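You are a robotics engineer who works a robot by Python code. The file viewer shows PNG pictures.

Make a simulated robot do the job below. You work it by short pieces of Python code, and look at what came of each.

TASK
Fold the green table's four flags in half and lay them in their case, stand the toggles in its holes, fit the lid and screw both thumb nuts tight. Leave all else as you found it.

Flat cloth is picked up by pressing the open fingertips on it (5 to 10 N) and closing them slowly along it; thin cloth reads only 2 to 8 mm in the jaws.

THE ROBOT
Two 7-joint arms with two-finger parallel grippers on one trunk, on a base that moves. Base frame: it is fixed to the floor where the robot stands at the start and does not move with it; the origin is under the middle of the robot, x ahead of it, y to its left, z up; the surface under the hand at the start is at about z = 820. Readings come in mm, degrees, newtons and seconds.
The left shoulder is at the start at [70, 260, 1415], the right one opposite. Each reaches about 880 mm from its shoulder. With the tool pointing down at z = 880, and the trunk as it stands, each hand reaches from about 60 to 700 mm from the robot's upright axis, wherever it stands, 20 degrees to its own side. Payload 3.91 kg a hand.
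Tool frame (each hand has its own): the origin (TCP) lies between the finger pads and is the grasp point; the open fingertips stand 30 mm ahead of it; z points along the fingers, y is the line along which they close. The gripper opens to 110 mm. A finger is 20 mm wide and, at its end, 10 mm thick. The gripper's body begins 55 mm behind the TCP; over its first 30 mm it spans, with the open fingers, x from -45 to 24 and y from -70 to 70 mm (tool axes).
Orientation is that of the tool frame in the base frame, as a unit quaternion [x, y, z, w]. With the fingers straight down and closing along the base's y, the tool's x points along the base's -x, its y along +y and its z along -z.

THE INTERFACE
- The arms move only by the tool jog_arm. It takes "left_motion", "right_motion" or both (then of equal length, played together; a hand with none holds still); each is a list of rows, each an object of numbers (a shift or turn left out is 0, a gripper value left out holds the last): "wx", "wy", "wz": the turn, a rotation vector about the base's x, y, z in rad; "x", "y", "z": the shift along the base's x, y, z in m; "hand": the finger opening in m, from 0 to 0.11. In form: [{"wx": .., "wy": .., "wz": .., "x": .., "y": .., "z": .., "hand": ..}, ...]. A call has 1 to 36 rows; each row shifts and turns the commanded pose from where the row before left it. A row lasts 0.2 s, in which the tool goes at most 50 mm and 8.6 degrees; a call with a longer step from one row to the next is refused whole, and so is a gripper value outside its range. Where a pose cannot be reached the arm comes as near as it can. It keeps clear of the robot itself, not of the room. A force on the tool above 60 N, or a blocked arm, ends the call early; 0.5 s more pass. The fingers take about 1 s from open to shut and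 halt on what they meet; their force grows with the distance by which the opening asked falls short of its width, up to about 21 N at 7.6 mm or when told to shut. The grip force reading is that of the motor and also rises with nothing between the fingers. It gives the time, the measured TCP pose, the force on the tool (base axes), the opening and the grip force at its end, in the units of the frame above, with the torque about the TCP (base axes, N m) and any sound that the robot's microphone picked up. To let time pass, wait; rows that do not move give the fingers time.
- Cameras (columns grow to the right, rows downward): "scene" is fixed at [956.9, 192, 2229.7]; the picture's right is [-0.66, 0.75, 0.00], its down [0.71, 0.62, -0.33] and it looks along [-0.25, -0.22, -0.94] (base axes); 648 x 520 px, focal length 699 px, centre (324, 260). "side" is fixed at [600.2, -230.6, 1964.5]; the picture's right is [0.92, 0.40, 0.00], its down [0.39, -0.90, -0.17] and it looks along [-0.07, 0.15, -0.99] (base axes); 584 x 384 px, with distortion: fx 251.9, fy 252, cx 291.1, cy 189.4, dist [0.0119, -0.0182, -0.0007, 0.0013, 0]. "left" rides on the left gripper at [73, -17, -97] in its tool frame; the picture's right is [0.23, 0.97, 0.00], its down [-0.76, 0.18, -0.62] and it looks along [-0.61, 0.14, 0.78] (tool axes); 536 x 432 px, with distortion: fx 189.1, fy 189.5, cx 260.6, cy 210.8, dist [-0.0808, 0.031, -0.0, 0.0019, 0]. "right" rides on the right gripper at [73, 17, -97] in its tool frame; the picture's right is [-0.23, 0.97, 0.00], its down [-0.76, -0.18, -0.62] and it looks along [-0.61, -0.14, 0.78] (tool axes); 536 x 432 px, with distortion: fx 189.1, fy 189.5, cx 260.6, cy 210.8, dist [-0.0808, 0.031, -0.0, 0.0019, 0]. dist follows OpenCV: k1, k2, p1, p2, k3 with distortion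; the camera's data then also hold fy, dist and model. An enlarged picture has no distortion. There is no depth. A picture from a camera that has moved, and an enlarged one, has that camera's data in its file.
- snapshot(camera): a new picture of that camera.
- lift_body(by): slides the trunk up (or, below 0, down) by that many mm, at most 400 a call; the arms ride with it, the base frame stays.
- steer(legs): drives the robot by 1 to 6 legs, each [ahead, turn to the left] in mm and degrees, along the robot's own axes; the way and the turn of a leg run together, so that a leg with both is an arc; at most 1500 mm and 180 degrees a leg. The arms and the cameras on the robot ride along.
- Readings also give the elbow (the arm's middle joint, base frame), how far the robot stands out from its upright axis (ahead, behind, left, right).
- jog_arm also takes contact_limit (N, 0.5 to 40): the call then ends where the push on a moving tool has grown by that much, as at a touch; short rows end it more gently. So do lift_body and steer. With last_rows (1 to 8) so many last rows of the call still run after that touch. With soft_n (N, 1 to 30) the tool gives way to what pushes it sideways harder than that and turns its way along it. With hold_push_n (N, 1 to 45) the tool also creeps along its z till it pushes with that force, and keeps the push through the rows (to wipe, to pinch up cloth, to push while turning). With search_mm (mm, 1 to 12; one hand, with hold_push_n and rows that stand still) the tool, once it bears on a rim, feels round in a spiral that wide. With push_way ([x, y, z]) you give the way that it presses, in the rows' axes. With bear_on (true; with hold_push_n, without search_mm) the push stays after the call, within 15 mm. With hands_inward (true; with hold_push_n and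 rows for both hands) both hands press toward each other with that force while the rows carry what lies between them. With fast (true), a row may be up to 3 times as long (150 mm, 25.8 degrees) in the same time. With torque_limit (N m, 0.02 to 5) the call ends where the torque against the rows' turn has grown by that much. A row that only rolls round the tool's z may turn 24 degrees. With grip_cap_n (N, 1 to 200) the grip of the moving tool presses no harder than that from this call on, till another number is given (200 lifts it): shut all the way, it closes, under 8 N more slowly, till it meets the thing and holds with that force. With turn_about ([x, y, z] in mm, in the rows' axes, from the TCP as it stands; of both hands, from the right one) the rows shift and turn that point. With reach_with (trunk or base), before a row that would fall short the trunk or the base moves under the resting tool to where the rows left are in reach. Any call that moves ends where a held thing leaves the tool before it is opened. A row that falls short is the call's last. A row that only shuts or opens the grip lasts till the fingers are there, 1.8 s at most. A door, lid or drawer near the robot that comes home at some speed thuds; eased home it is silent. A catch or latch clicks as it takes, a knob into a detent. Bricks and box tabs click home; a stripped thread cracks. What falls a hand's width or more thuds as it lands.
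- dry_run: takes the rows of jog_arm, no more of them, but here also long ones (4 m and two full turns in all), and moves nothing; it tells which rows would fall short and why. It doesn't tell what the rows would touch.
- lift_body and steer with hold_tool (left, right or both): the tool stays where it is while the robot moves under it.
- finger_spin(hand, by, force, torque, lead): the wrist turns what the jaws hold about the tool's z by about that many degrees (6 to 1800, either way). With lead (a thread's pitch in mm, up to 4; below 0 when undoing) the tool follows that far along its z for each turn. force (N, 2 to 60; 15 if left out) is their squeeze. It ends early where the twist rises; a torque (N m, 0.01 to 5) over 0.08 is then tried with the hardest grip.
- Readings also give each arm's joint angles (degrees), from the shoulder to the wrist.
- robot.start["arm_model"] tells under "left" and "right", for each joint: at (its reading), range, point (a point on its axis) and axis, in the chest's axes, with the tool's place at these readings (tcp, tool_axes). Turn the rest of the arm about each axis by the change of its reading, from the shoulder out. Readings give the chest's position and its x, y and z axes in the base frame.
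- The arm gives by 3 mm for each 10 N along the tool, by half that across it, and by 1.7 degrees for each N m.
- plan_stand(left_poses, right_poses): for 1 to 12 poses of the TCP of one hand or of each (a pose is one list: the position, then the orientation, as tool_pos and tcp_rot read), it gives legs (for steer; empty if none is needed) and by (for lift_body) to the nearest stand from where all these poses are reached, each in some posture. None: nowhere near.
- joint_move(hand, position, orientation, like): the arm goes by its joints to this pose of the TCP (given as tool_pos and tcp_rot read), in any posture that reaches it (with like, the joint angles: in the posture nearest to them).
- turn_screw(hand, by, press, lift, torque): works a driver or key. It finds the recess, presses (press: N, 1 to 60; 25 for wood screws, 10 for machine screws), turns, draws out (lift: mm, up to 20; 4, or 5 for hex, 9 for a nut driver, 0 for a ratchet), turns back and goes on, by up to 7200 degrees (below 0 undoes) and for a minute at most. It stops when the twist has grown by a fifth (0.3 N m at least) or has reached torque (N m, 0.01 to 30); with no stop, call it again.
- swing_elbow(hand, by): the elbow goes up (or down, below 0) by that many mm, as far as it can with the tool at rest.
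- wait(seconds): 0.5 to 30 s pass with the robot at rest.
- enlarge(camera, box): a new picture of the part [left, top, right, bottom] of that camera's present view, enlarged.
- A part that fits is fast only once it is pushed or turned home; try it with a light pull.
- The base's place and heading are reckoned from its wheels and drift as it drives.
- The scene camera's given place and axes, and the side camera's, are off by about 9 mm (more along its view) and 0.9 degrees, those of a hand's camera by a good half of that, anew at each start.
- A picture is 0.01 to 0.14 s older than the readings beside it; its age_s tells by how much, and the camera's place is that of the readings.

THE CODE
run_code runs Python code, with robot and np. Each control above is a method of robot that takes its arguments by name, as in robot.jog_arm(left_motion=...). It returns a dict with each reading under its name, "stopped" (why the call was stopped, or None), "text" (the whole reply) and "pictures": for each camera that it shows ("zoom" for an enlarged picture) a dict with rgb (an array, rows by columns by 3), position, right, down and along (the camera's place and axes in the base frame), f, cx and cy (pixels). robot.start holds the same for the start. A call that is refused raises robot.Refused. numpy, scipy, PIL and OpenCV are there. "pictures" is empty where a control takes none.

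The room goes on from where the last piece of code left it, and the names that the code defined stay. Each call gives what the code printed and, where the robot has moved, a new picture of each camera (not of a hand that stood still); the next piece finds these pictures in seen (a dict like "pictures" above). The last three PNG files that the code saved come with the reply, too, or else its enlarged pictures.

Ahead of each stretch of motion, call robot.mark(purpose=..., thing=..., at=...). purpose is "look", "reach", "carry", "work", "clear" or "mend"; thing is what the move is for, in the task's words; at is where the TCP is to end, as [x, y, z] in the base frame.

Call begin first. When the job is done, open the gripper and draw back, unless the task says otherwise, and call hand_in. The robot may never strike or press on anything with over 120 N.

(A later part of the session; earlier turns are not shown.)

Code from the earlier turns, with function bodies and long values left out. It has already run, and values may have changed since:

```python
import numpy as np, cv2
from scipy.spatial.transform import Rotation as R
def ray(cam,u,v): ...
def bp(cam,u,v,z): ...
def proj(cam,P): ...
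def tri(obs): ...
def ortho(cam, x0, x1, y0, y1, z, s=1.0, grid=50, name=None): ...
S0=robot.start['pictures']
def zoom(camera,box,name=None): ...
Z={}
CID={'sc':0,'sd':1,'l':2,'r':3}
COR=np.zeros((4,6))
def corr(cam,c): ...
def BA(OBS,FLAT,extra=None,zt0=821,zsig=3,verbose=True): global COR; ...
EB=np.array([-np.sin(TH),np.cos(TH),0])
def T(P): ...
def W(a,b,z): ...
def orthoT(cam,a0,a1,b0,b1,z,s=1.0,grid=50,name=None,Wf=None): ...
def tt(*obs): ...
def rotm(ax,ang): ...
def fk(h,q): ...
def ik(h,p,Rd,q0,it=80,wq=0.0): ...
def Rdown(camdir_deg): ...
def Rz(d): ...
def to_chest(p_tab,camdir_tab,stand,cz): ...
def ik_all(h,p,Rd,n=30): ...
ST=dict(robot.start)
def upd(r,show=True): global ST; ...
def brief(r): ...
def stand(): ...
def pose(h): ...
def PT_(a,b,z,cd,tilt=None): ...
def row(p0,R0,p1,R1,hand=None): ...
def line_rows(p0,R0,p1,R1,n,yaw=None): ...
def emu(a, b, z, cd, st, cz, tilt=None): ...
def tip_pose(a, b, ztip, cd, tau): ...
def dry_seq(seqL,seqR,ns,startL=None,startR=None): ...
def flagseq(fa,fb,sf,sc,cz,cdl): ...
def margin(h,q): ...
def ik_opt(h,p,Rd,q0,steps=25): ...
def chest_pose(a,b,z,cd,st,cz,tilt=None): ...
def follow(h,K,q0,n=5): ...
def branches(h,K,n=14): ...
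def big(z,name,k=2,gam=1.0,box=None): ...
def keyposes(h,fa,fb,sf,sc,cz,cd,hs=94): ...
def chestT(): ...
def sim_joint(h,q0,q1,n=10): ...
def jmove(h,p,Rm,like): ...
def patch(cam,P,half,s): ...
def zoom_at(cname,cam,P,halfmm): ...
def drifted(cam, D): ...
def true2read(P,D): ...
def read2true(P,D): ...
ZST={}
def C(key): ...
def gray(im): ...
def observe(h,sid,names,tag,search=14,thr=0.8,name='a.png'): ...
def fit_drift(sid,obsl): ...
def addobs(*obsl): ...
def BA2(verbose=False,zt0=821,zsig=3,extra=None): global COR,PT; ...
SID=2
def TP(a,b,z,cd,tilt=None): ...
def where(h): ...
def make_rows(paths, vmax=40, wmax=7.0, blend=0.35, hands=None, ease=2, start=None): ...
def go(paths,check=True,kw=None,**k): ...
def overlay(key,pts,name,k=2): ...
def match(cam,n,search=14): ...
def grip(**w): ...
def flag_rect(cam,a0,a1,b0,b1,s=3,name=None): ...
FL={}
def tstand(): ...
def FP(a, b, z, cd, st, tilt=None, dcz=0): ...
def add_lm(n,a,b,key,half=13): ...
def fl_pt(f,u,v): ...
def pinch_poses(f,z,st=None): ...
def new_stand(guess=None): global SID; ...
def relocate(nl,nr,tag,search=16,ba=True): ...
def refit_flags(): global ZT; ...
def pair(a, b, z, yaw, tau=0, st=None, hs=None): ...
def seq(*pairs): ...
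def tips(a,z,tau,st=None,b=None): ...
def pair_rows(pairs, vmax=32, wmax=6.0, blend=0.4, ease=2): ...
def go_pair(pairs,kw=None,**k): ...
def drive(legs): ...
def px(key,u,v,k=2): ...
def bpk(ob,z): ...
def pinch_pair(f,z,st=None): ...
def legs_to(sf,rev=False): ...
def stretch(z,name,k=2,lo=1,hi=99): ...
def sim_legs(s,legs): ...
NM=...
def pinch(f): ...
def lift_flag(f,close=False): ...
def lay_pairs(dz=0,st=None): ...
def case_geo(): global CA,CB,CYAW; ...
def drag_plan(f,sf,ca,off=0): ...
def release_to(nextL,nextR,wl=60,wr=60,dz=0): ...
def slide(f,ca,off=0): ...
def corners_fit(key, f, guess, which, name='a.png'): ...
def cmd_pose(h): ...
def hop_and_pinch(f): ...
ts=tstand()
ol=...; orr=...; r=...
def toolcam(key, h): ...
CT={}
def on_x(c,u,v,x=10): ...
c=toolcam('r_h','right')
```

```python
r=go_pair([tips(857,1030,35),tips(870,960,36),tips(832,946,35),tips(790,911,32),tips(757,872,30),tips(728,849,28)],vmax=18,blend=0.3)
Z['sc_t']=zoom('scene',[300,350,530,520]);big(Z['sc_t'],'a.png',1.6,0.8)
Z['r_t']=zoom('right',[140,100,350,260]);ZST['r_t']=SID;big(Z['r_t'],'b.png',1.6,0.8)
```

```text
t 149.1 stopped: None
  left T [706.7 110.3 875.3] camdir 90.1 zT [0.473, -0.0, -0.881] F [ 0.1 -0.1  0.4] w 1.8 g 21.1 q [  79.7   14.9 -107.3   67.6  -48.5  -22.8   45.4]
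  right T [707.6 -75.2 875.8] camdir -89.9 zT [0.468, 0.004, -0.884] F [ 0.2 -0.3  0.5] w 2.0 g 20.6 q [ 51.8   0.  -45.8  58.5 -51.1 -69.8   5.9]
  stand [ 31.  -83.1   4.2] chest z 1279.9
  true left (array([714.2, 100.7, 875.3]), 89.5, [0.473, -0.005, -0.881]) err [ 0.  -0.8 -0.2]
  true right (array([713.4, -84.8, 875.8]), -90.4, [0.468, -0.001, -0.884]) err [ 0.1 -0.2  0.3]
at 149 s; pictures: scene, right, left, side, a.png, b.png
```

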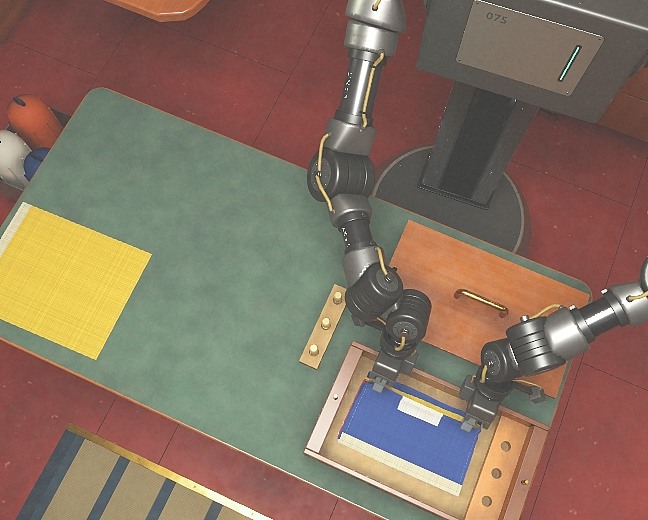

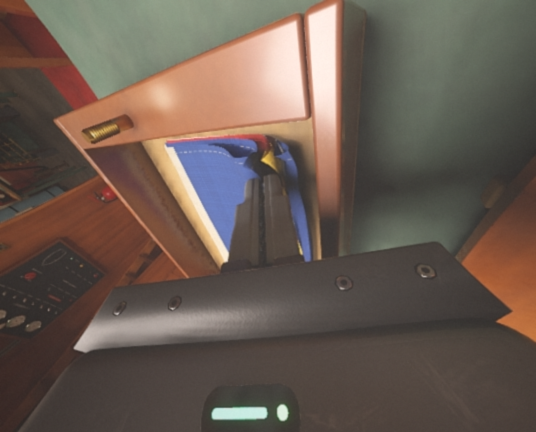

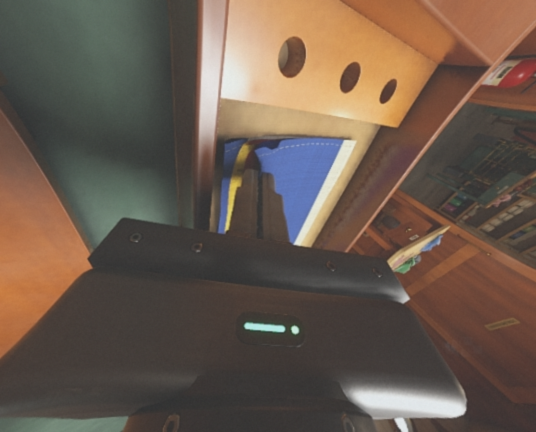

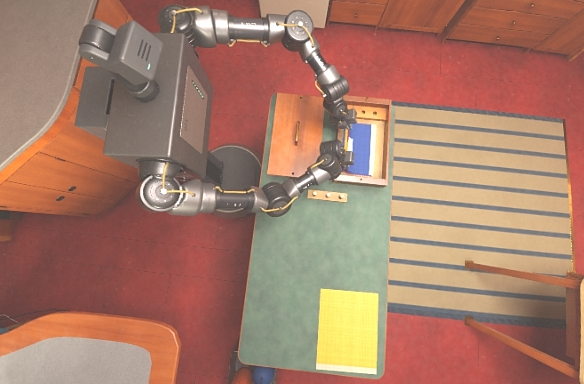

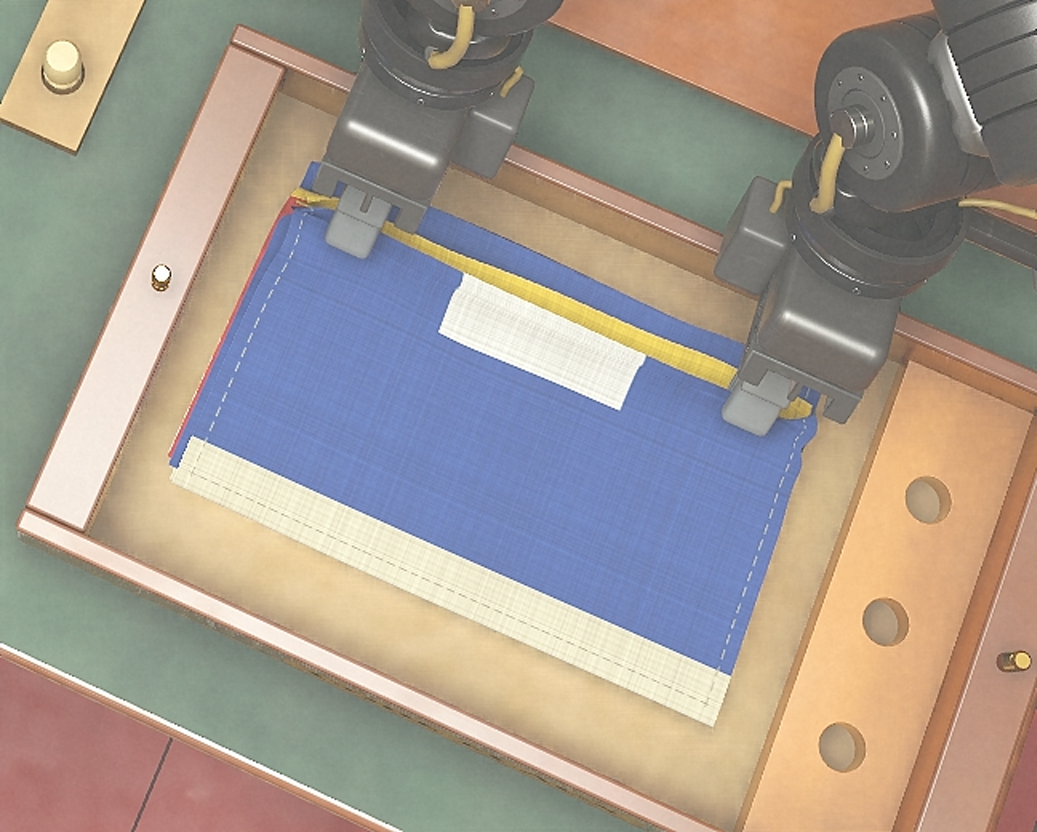

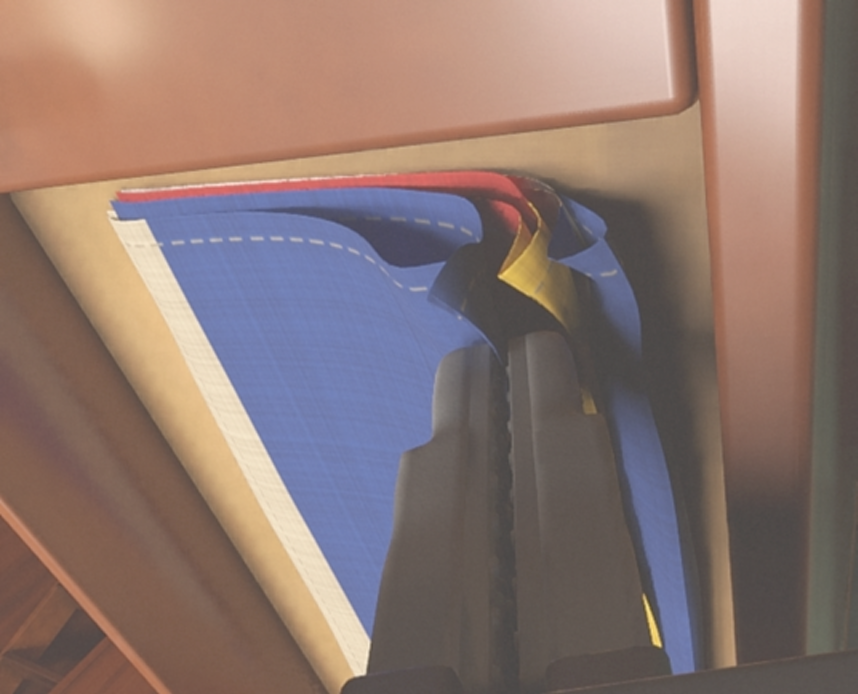

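```python
sf=np.array([31,-445,-51.]); L,Rr=drag_plan('yel',sf,502)
u=[tips(713,857,13),tips(711,935,8)]
print(dry_seq([p['left'] for p in u]+L,[p['right'] for p in u]+Rr,[2,2,7,3,6,2,4,2]))
```

```text
every row is in reach
at 149 s; pictures: scene, side
```

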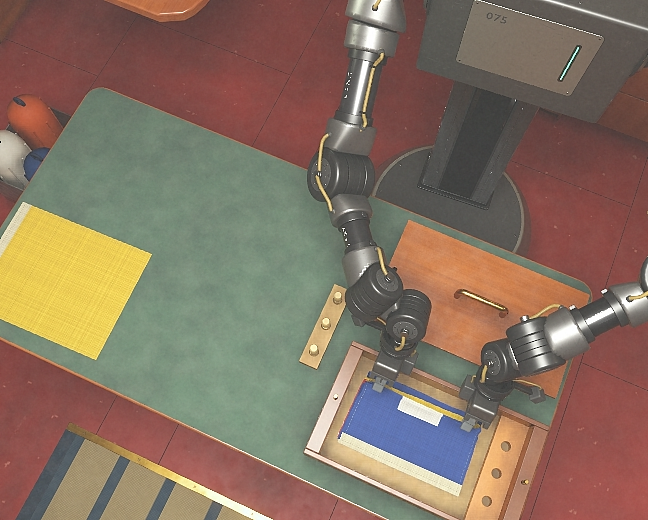

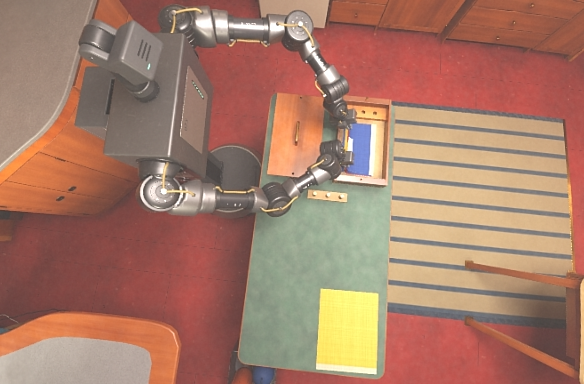

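```python
robot.mark(purpose='clear',thing=NM['blue'],at=tips(711,938,8)['right'][0].tolist())
r=grip(left=12,right=12)
u=[tips(712,857,12),tips(711,940,8)]
r1=make_rows(seq(u[0]),vmax=12,wmax=5,ease=1)
r2=make_rows({'left':[u[1]['left'],L[0]],'right':[u[1]['right'],Rr[0]]},vmax=30,wmax=6.5,blend=0.3,start=u[0])
r2['left_motion'][4]['hand']=0.06; r2['right_motion'][4]['hand']=0.06
rows={k:r1[k]+r2[k] for k in r1}
t=robot.dry_run(**rows)['text']; print(len(r1['left_motion']),t,np.cumsum([x['z'] for x in rows['left_motion']])*1000)
if t.startswith('every'): r=upd(robot.jog_arm(**rows))
Z['sc_t']=zoom('scene',[335,360,495,470]);big(Z['sc_t'],'a.png',1.6,0.8)
Z['sd_t']=zoom('side',[315,110,405,185]);big(Z['sd_t'],'b.png',1.6,1.0)
Z['r_t']=zoom('right',[100,60,350,260]);ZST['r_t']=SID;big(Z['r_t'],'c.png',1.6,0.8)
```

```text
t 149.6 stopped: None
  left T [706.8 110.4 876.1] camdir 90.1 zT [0.47, 0.0, -0.883] F [-0.1 -0.2  0.3] w 11.8 g 0.1 q [  79.8   14.9 -107.2   67.7  -48.6  -22.7   45.5]
  right T [707.7 -75.2 875.5] camdir -89.9 zT [0.468, 0.004, -0.884] F [ 0.2 -0.3  0.4] w 11.9 g 0.0 q [ 51.8   0.  -45.8  58.4 -51.  -69.7   5.8]
  stand [ 31.  -83.1   4.2] chest z 1279.9
5 right hand would fall short: row 10, 11, 12, 13, 14, 15 (row 10: the arm would meet the robot's body; short by 16.0 mm and 2.0 degrees; another posture of the arm reaches the last pose; with reach_with the robot looks for a place from which the rows are in reach) [  1.3   3.8   6.4   9.   10.2  19.9  39.1  67.9  91.4  99.3 103.  106.6 110.3 112.7 113.9]
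at 150 s; pictures: scene, right, left, side, a.png, b.png, c.png
```

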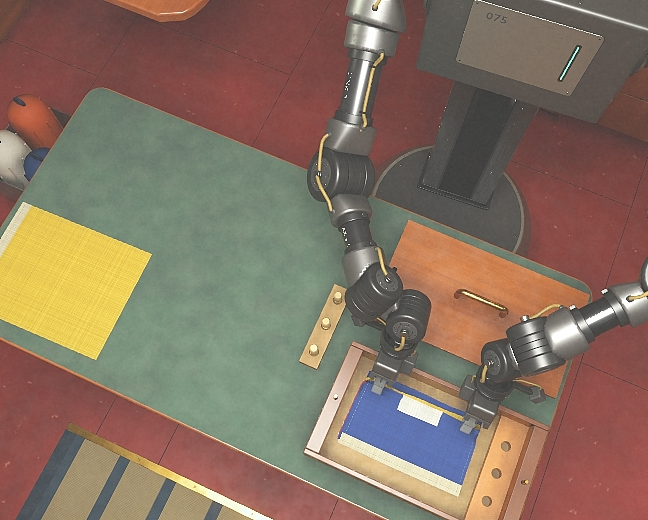

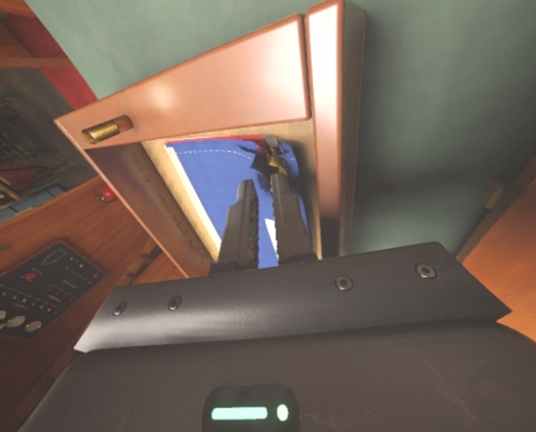

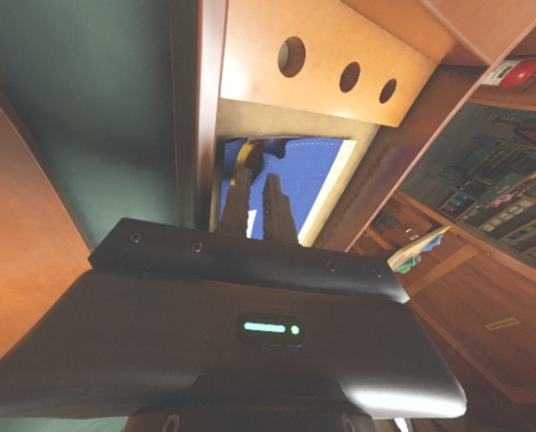

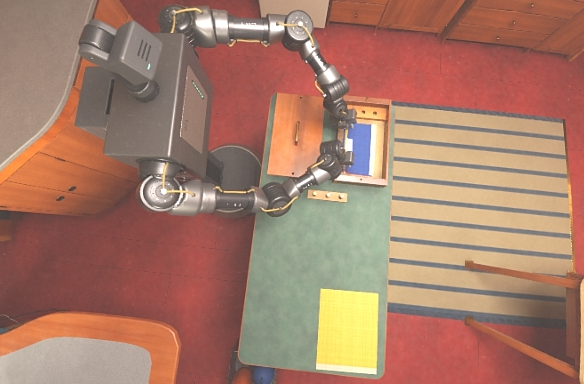

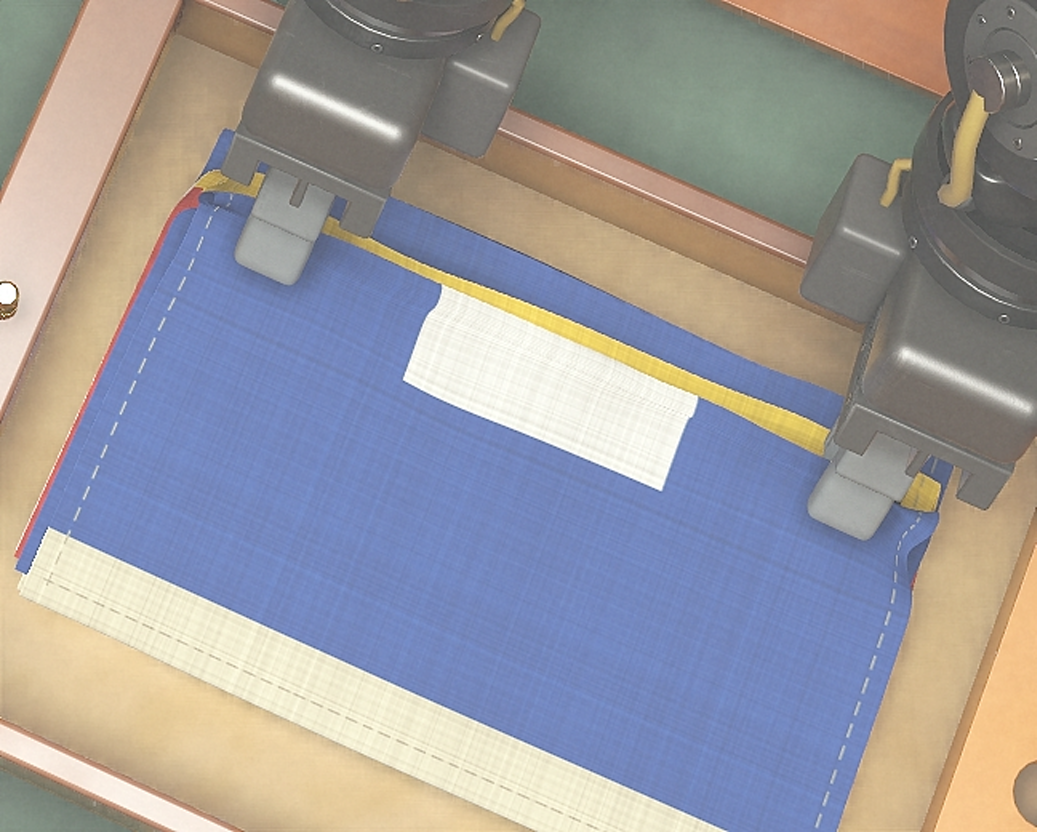

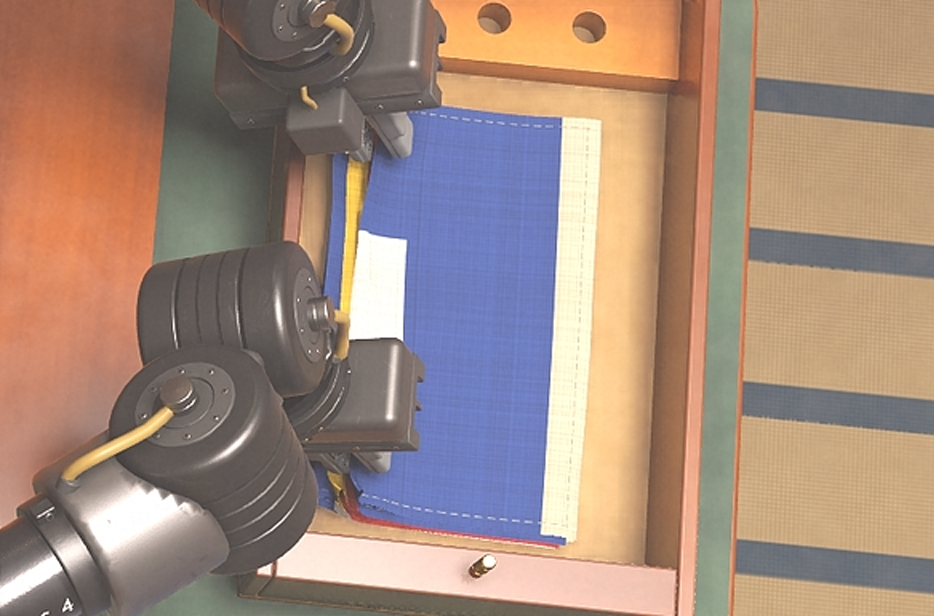

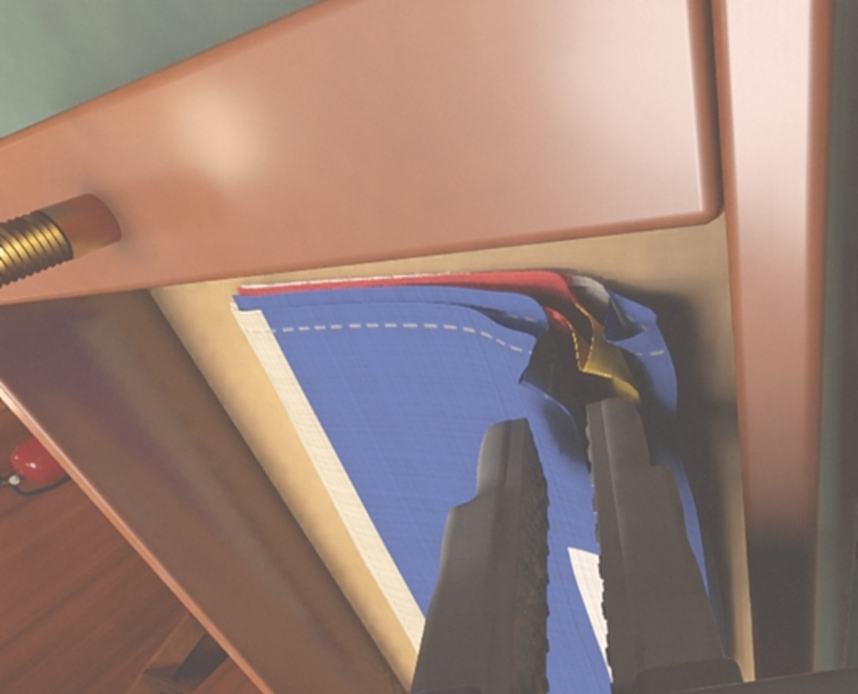

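```python
def release_rows(t1,t2,a1=714,z1=856,nextL=None,nextR=None,spread=0):
    u=[tips(a1,z1,t1),tips(a1-8,940,t2)]
    u[1]['left']=(u[1]['left'][0]+spread*EB,u[1]['left'][1])
    r1=make_rows(seq(u[0]),vmax=10,wmax=5,ease=1)
    r2=make_rows({'left':[u[1]['left'],nextL],'right':[u[1]['right'],nextR]},vmax=30,wmax=6.5,blend=0.3,start=u[0])
    r2['left_motion'][4]['hand']=0.06; r2['right_motion'][4]['hand']=0.06
    return {k:r1[k]+r2[k] for k in r1}
for t1,t2,sp in((16,16,0),(16,22,0),(16,22,15),(18,28,15)):
    print(t1,t2,sp,robot.dry_run(**release_rows(t1,t2,715,856,L[0],Rr[0],sp))['text'])
```

```text
16 16 0 right hand would fall short: row 9, 10, 11, 12, 13, 14, 15 (row 9: the arm would meet the robot's body; short by 20.0 mm and 3.0 degrees; another posture of the arm reaches the last pose; with reach_with the robot looks for a place from which the rows are in reach)
16 22 0 every row is in reach
16 22 15 every row is in reach
18 28 15 right hand would fall short: row 9, 10, 11, 12, 13, 14, 15 (row 9: the arm would meet the robot's body; short by 19.0 mm and 4.0 degrees; another posture of the arm reaches the last pose; with reach_with the robot looks for a place from which the rows are in reach)
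at 150 s; pictures: scene, side
```

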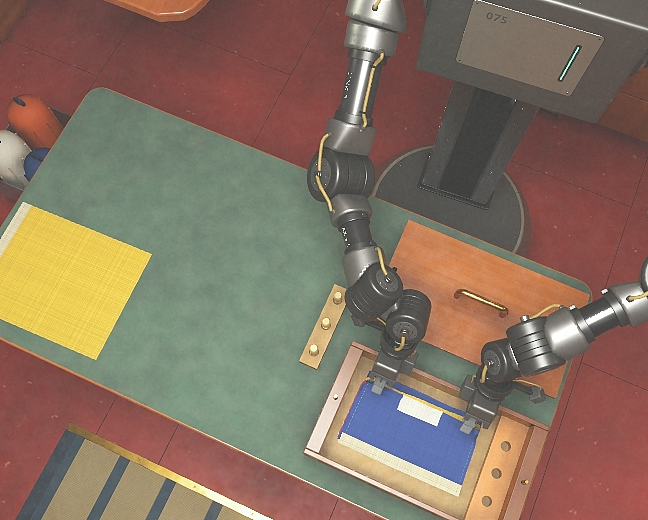

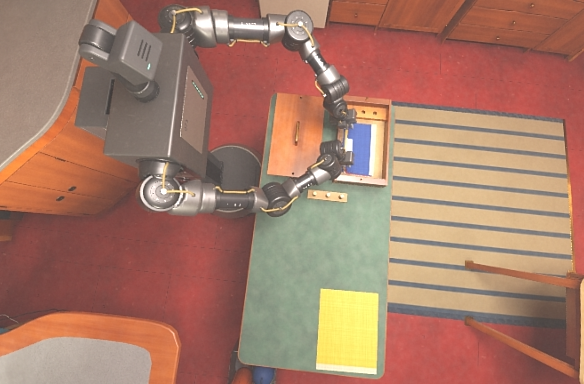

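```python
r=upd(robot.jog_arm(**release_rows(16,22,715,856,L[0],Rr[0],15)))
print([np.round(pose(h)[0]-t[0],1) for h,t in(('left',L[0]),('right',Rr[0]))])
Z['sc_t']=zoom('scene',[335,360,495,470]);big(Z['sc_t'],'a.png',1.6,0.8)
Z['sd_t']=zoom('side',[315,110,405,185]);big(Z['sd_t'],'b.png',1.6,1.0)
Z['r_t']=zoom('right',[100,40,350,260]);ZST['r_t']=SID;big(Z['r_t'],'c.png',1.6,0.8)
```

```text
t 154.7 stopped: None
  left T [686.8 245.4 989.9] camdir 56.4 zT [0.001, 0.003, -1.0] F [ 0.1 -0.   0.3] w 59.9 g 0.1 q [  95.5   13.8 -120.2   44.1  -72.9   24.2   -5.3]
  right T [ 666.5 -183.1  990.6] camdir -103.4 zT [0.007, -0.0, -1.0] F [0.3 0.1 0. ] w 59.5 g 0.1 q [  97.9    9.2 -115.2   66.3  -70.9   16.3   75.8]
  stand [ 31.  -83.1   4.2] chest z 1279.7
[array([ 0.1, -0.1, -0.1]), array([-0. , -0.4,  0.6])]
at 155 s; pictures: scene, right, left, side, a.png, b.png, c.png
```

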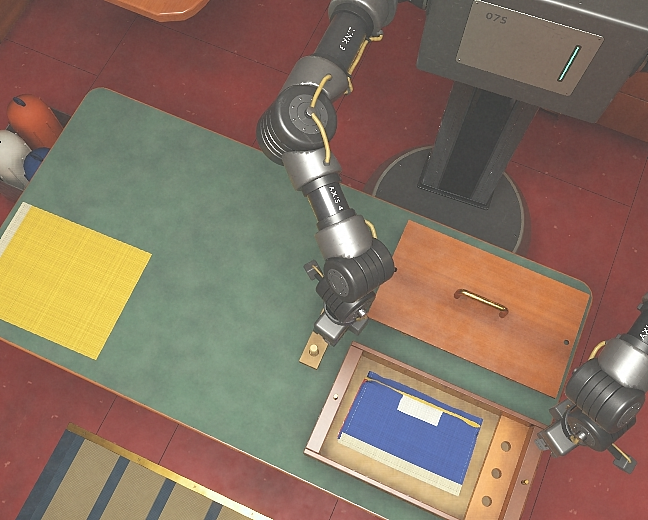

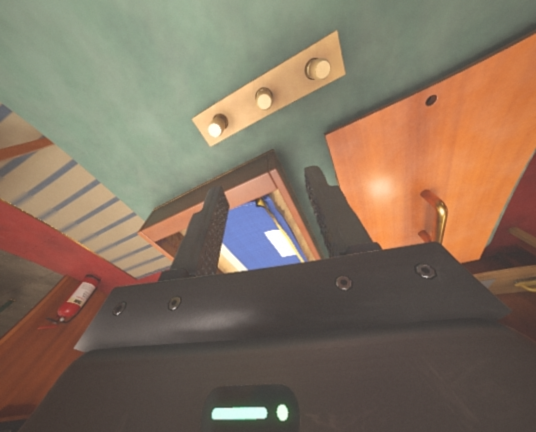

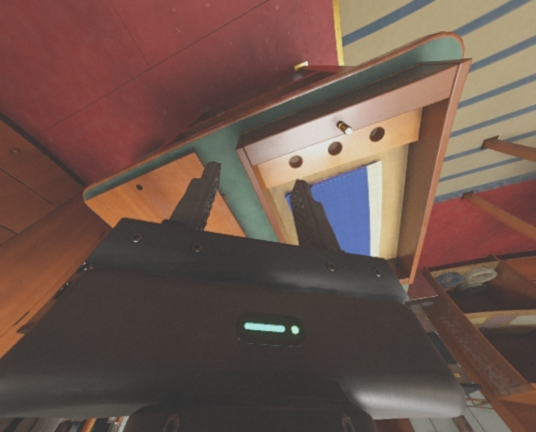

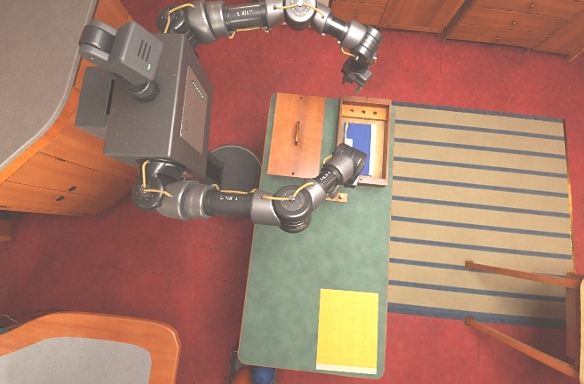

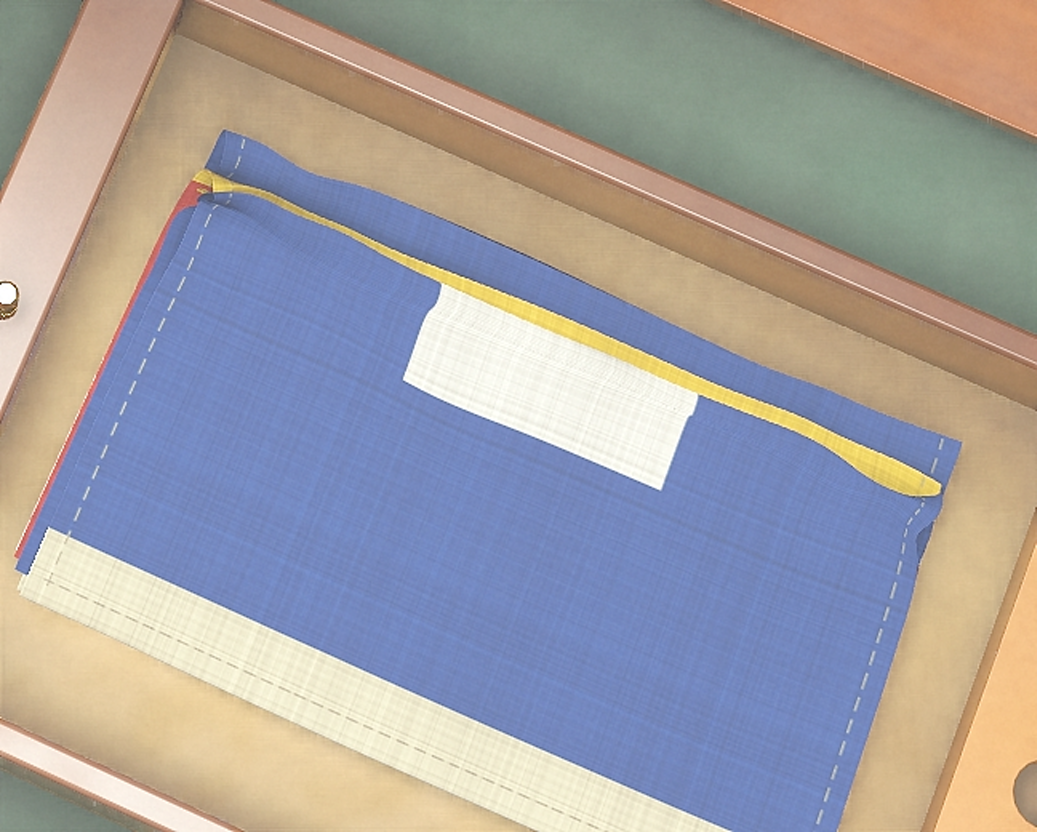

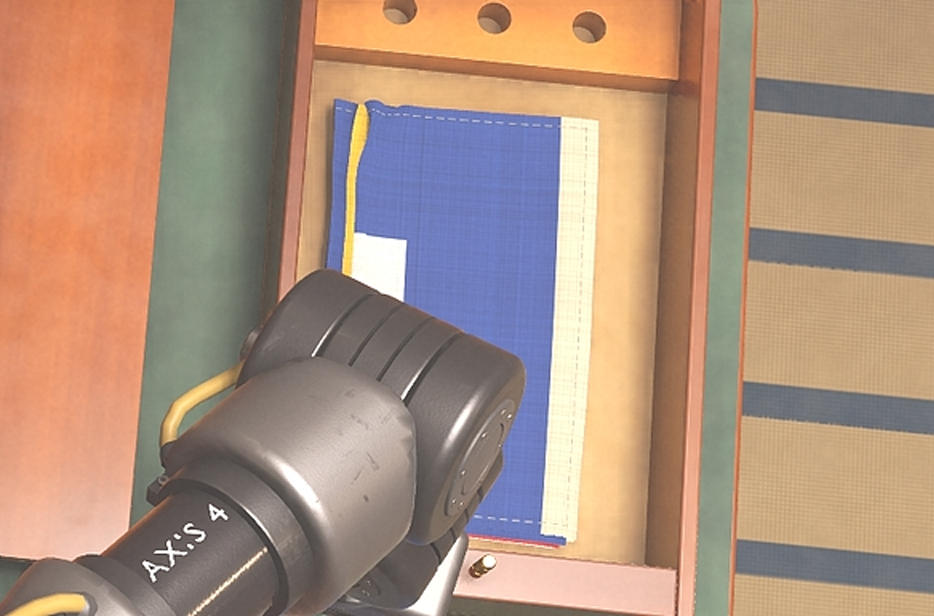

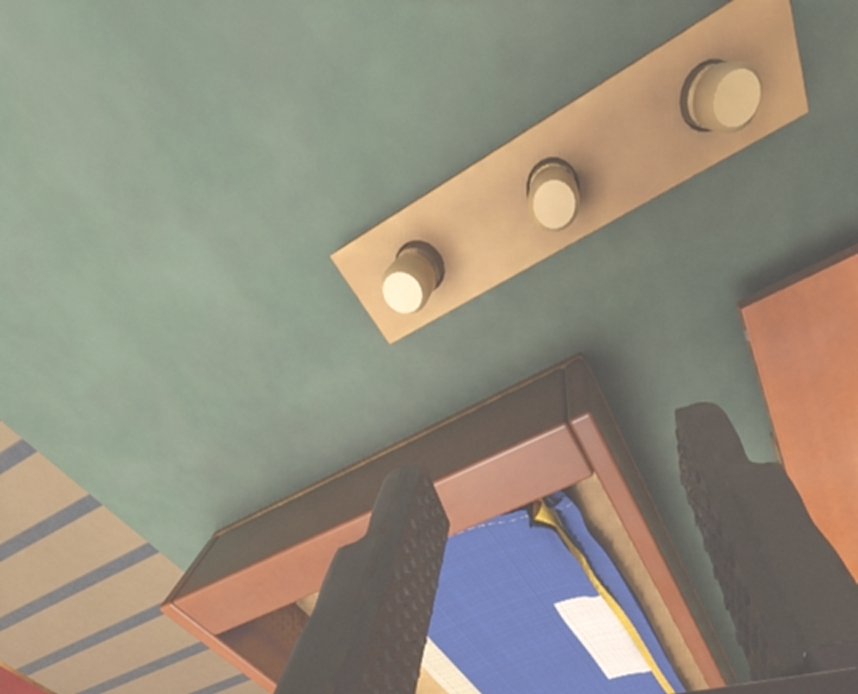

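```python
ol=observe('l',SID,['H1','H2','H3'],'s11b',search=6,thr=0.75,name=None)
orr2=observe('r',SID,['T1','T2','T3','rackNL','rackNR','rackFR'],'s11b',search=6,thr=0.8,name=None)
addobs(ol,orr,orr2); BA2(zt0=820.5,zsig=1,verbose=['studL','studR','H1','H2','H3','T1','T2','T3']); case_geo(); print(tstand())
Z['sc_t']=zoom('scene',[315,355,515,520])
orthoT(C('sc_t'),660,905,-150,170,836,3.4,20,'a.png')
Z['l_t']=zoom('left',[270,140,410,270]);ZST['l_t']=SID;big(Z['l_t'],'b.png',1.6,0.7)
```

```text
H1 0.75 [-1.2  0.2] | H2 0.80 [-1.   0.8] | H3 0.89 [-0.8  0.8] | 
T1 0.90 [ 0.8 -0.2] | T2 0.83 [ 1.  -0.2] | T3 0.85 [ 1.  -0.2] | rackNL 0.97 [ 0.8 -0.5] | rackNR 0.99 [ 0.8 -0.5] | rackFR 0.96 [ 1.2 -0.2] | 
[[-3.81, 0.51, -13.33, -0.06, 0.44, 0.3], [-1.89, 6.96, -13.01, -0.14, -0.06, 0.68], [2.73, 4.02, -10.04, -0.14, -0.2, 0.38], [-3.34, -2.48, 4.28, 0.0, -0.0, 0.39]] zt 821.5 {0: [0.0, 0.0, 0.0], 2: [2.47, -7.22, -1.03], 3: [1.3, 7.74, 0.92], 4: [3.19, -9.4, -1.09], 5: [-31.87, 251.94, 28173.11], 6: [0.31, 19.8, 2.32], 7: [8.69, 11.2, 1.81], 8: [5.57, -2.21, -0.08], 9: [6.58, -1.87, -0.14], 10: [3.24, 13.51, 1.57], 11: [6.22, -4.95, -0.74]} rms 0.50
worst [('batL_FL', 'l_case', np.float64(1.6)), ('T1', 'l_tog', np.float64(1.3)), ('lidFL', 'sd_mid', np.float64(1.3)), ('blueNL', 'r_tog', np.float64(1.2)), ('yelNL', 'r_s2b_yelNL', np.float64(1.2)), ('batL_NL', 'sd_nut', np.float64(1.2))]
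studL [787.9 228.6 909.7]
studR [ 785.6 -150.9  909.1]
H1 [732.8 185.8 849. ]
H2 [787.6 185.5 849.4]
H3 [842.8 185.1 849.2]
T1 [ 590.4 -229.6  870.9]
T2 [ 650.1 -230.4  870.9]
T3 [ 710.1 -230.7  871. ]
[ 36.4 -83.9   3.5]
at 155 s; pictures: a.png, b.png
```

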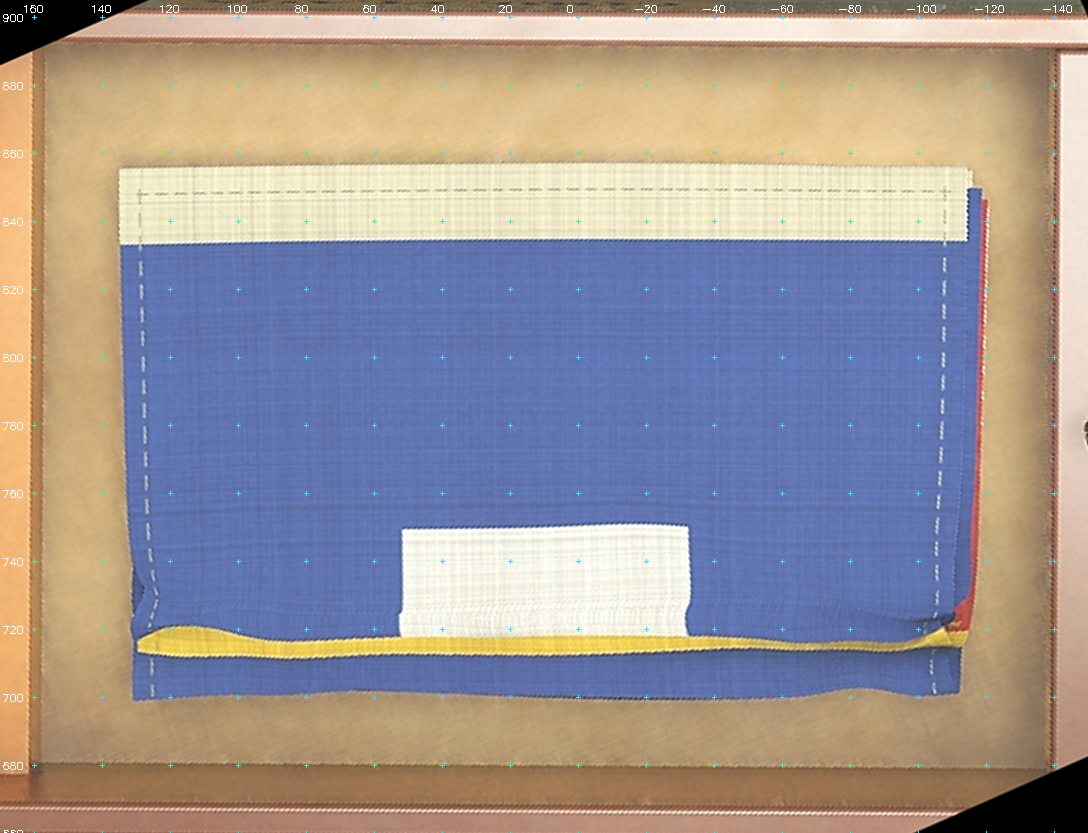

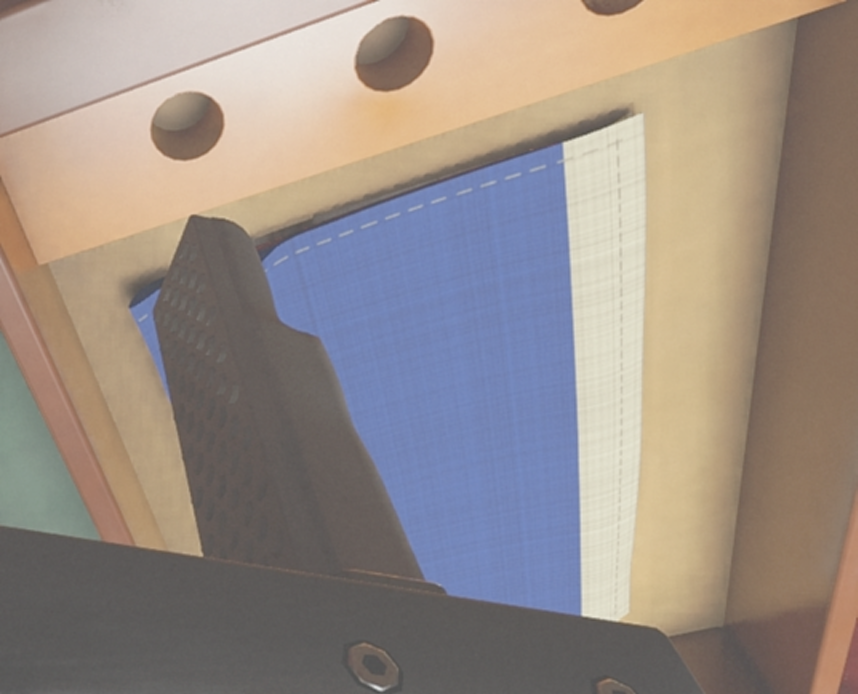

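```python
ts=tstand()
robot.mark(purpose='reach',thing=NM['yel'],at=TP(*fl_pt('yel',-106,0),851,0)[0].tolist())
r=drive([[-36,0],[0,(-90-ts[2])/1.012]])
if not r['stopped']:
    ts=tstand(); e=-90-ts[2]
    lg=[[ts[1]+402,2*e if abs(e)>0.4 else 0],[64,39-(e if abs(e)>0.4 else 0)]]; sim_legs(ts,lg)
    if ts[0]<12: r=drive(lg)
```

```text
t 159.9 stopped: None
  left T [ 236.7 -779.   989.9] camdir -41.0 zT [0.002, -0.001, -1.0] F [-0.4  0.3  0.2] w 59.9 g 0.0 q [  95.5   13.7 -120.2   44.2  -72.9   24.    -5.2]
  right T [-184.5 -703.2  989.8] camdir 159.2 zT [-0.003, -0.003, -1.0] F [-0.2 -0.2  0. ] w 59.5 g 0.1 q [  97.8    9.1 -115.2   66.   -71.    16.4   75.5]
  stand [ -0.6 -91.  -93.2] chest z 1279.7
planned [  0.5 -86.  -88.9] reckoned [  4.9 -92.2 -90.7]
    [   4.9 -402.   -89.3]
    [  26.3 -461.1  -51. ]
t 164.0 stopped: None
  left T [ 625.5 -828.9  990.5] camdir -1.4 zT [0.002, -0.0, -1.0] F [-0.1  0.1  0.3] w 59.9 g 0.1 q [  95.5   13.6 -120.1   44.   -73.    24.1   -5.3]
  right T [  253.2 -1039.1   989.5] camdir -161.2 zT [0.002, -0.004, -1.0] F [ 0.2 -0.1 -0.1] w 59.5 g 0.2 q [  97.7    9.1 -115.2   65.7  -71.    16.4   75.4]
  stand [  -2.9 -450.3  -53.5] chest z 1279.7
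planned [  26.3 -461.1  -51. ] reckoned [  13.9 -451.5  -52.3]
at 164 s; pictures: scene, right, left, side
```

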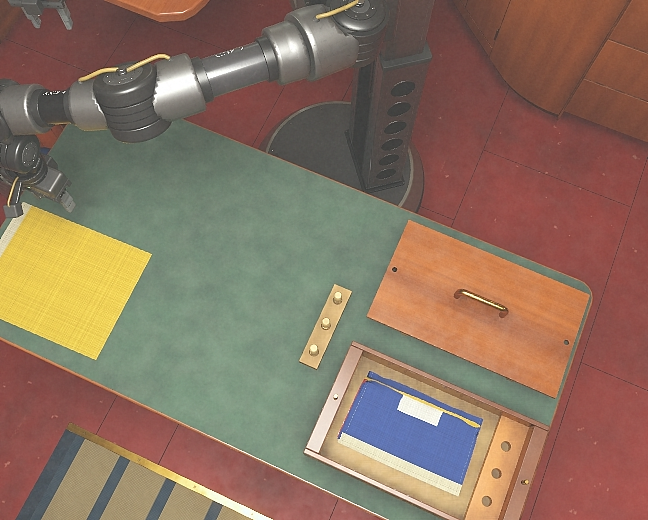

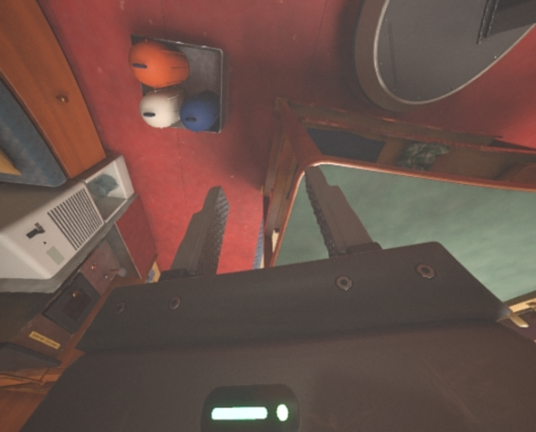

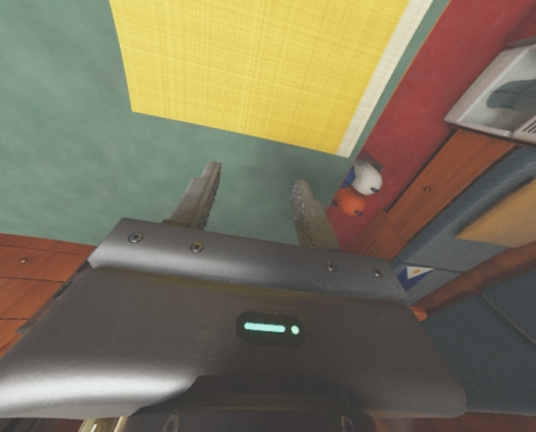

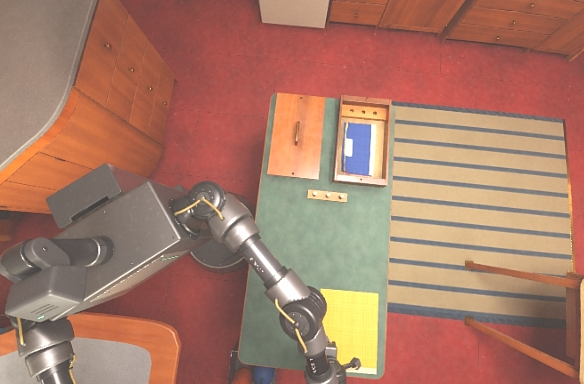

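```python
FL['yel']=flag_rect(C('sd_yel'),640,925,-965,-618)
add_lm('yelNR',*fl_pt('yel',-125,-160),'sd_yel'); add_lm('yelNB',*fl_pt('yel',-125,-138),'sd_yel')
ol=observe('l',SID,['yelNL','yelNR'],'s13a',search=26,thr=0.85,name='a.png')
orr=observe('r',SID,['rackNR','T1','T2'],'s13a',search=26,thr=0.85,name=None)
fit_drift(SID,[ol]); ts=tstand(); print(ts,where('left'),FL['yel'])
for ca in(502,490):
    L,Rr=drag_plan('yel',ts,ca); print(ca,dry_seq(L[1:],[pose('right')]*3+Rr[4:],[3,6,2,4,2]))
```

```text
yelNL 0.98 [-11.  -4.] | yelNR 0.99 [-16.  -5.] | 

drift [10.08, 14.13, 2.06] rms 0.34
[  22.  -456.9  -51.4] (array([ 663.7, -812.6,  990.5]), 0.7, [0.002, -0.0, -1.0]) {'c': array([ 781.2, -794. ], dtype=float32), 'yaw': np.float32(1.1313686), 'w': np.float32(254.35611), 'l': np.float32(323.3254)}
502 every row is in reach
490 every row is in reach
at 164 s; pictures: scene, side, a.png
```

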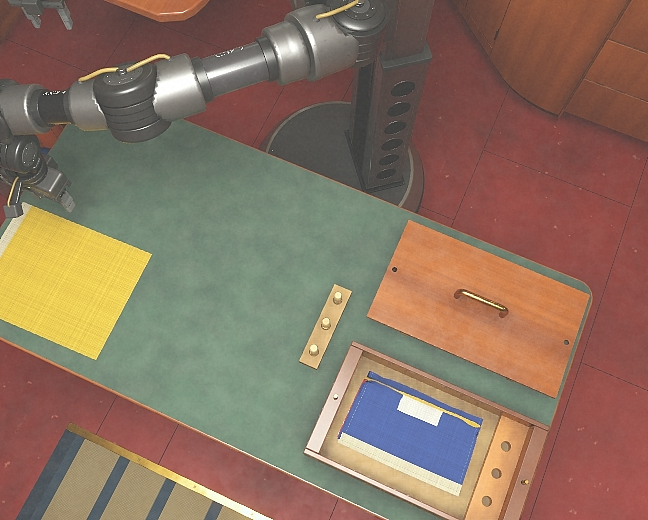

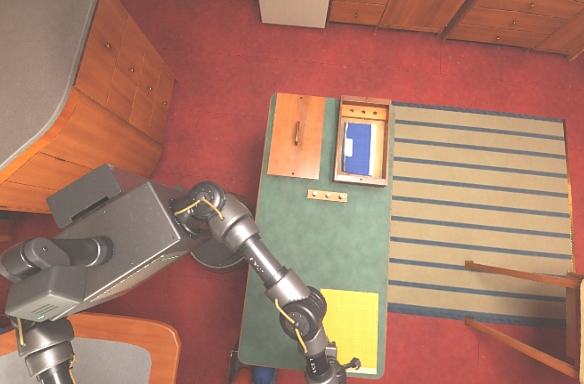

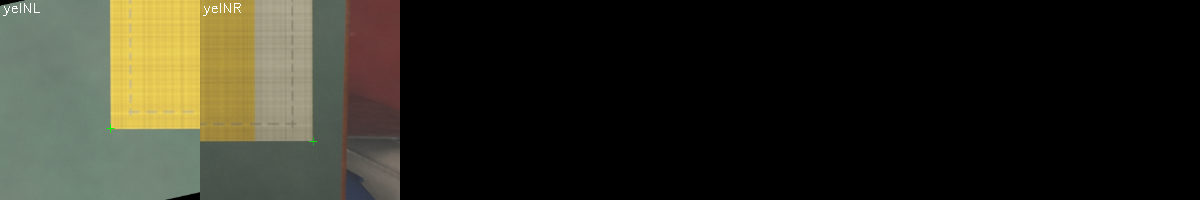

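```python
r=slide('yel',492)
Z['l_y2']=zoom('left',[0,0,536,300]); ZST['l_y2']=SID
Z['sc_y2']=zoom('scene',[20,85,225,255])
corners_fit('sc_y2','yel',(494,-794,1.1),None,'a.png'); f1=dict(FL['yel'])
corners_fit('l_y2','yel',(494,-794,1.1),None,'b.png')
```

```text
t 165.9 stopped: None
  left T [ 638.3 -812.1  853.8] camdir -0.8 zT [0.0, 0.002, -1.0] F [ 0.  -0.2  0. ] w 59.9 g 0.1 q [  80.3    9.  -126.8   27.6  -61.1   27.7   -8.2]
  right T [  254.3 -1038.6   989.5] camdir -161.2 zT [0.0, -0.004, -1.0] F [ 0.2 -0.1  0.1] w 59.5 g 0.0 q [  97.7    9.1 -115.2   65.7  -71.    16.4   75.4]
  stand [  -3.  -450.2  -53.5] chest z 1279.7
  true left (array([ 675.9, -795.4,  853.8]), 1.3, [0.0, 0.002, -1.0]) err [ 0.4  0.9 -0.7]
every row is in reach
t 170.4 stopped: None
  left T [ 351.5 -803.1  851.2] camdir -0.8 zT [0.006, -0.001, -1.0] F [ 3.3 -0.4  5.2] w 59.9 g 0.0 q [  77.5    8.3 -104.2   84.5  -73.1  -11.1   38.9]
  right T [  254.4 -1038.2   989.7] camdir -161.2 zT [0.0, -0.004, -1.0] F [ 0.2 -0.2 -0.1] w 59.5 g 0.0 q [  97.7    9.1 -115.2   65.7  -71.    16.4   75.4]
  stand [  -3.  -450.2  -53.5] chest z 1279.7
(array([ 388.9, -796.6,  851.2]), 1.3, [0.006, -0.001, -1.0])
yel [498.63, -792.35, 3.03, 0.18] 2863
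yel [495.98, -791.78, 2.93, -0.13] 1419
at 170 s; pictures: scene, left, side, a.png, b.png
```

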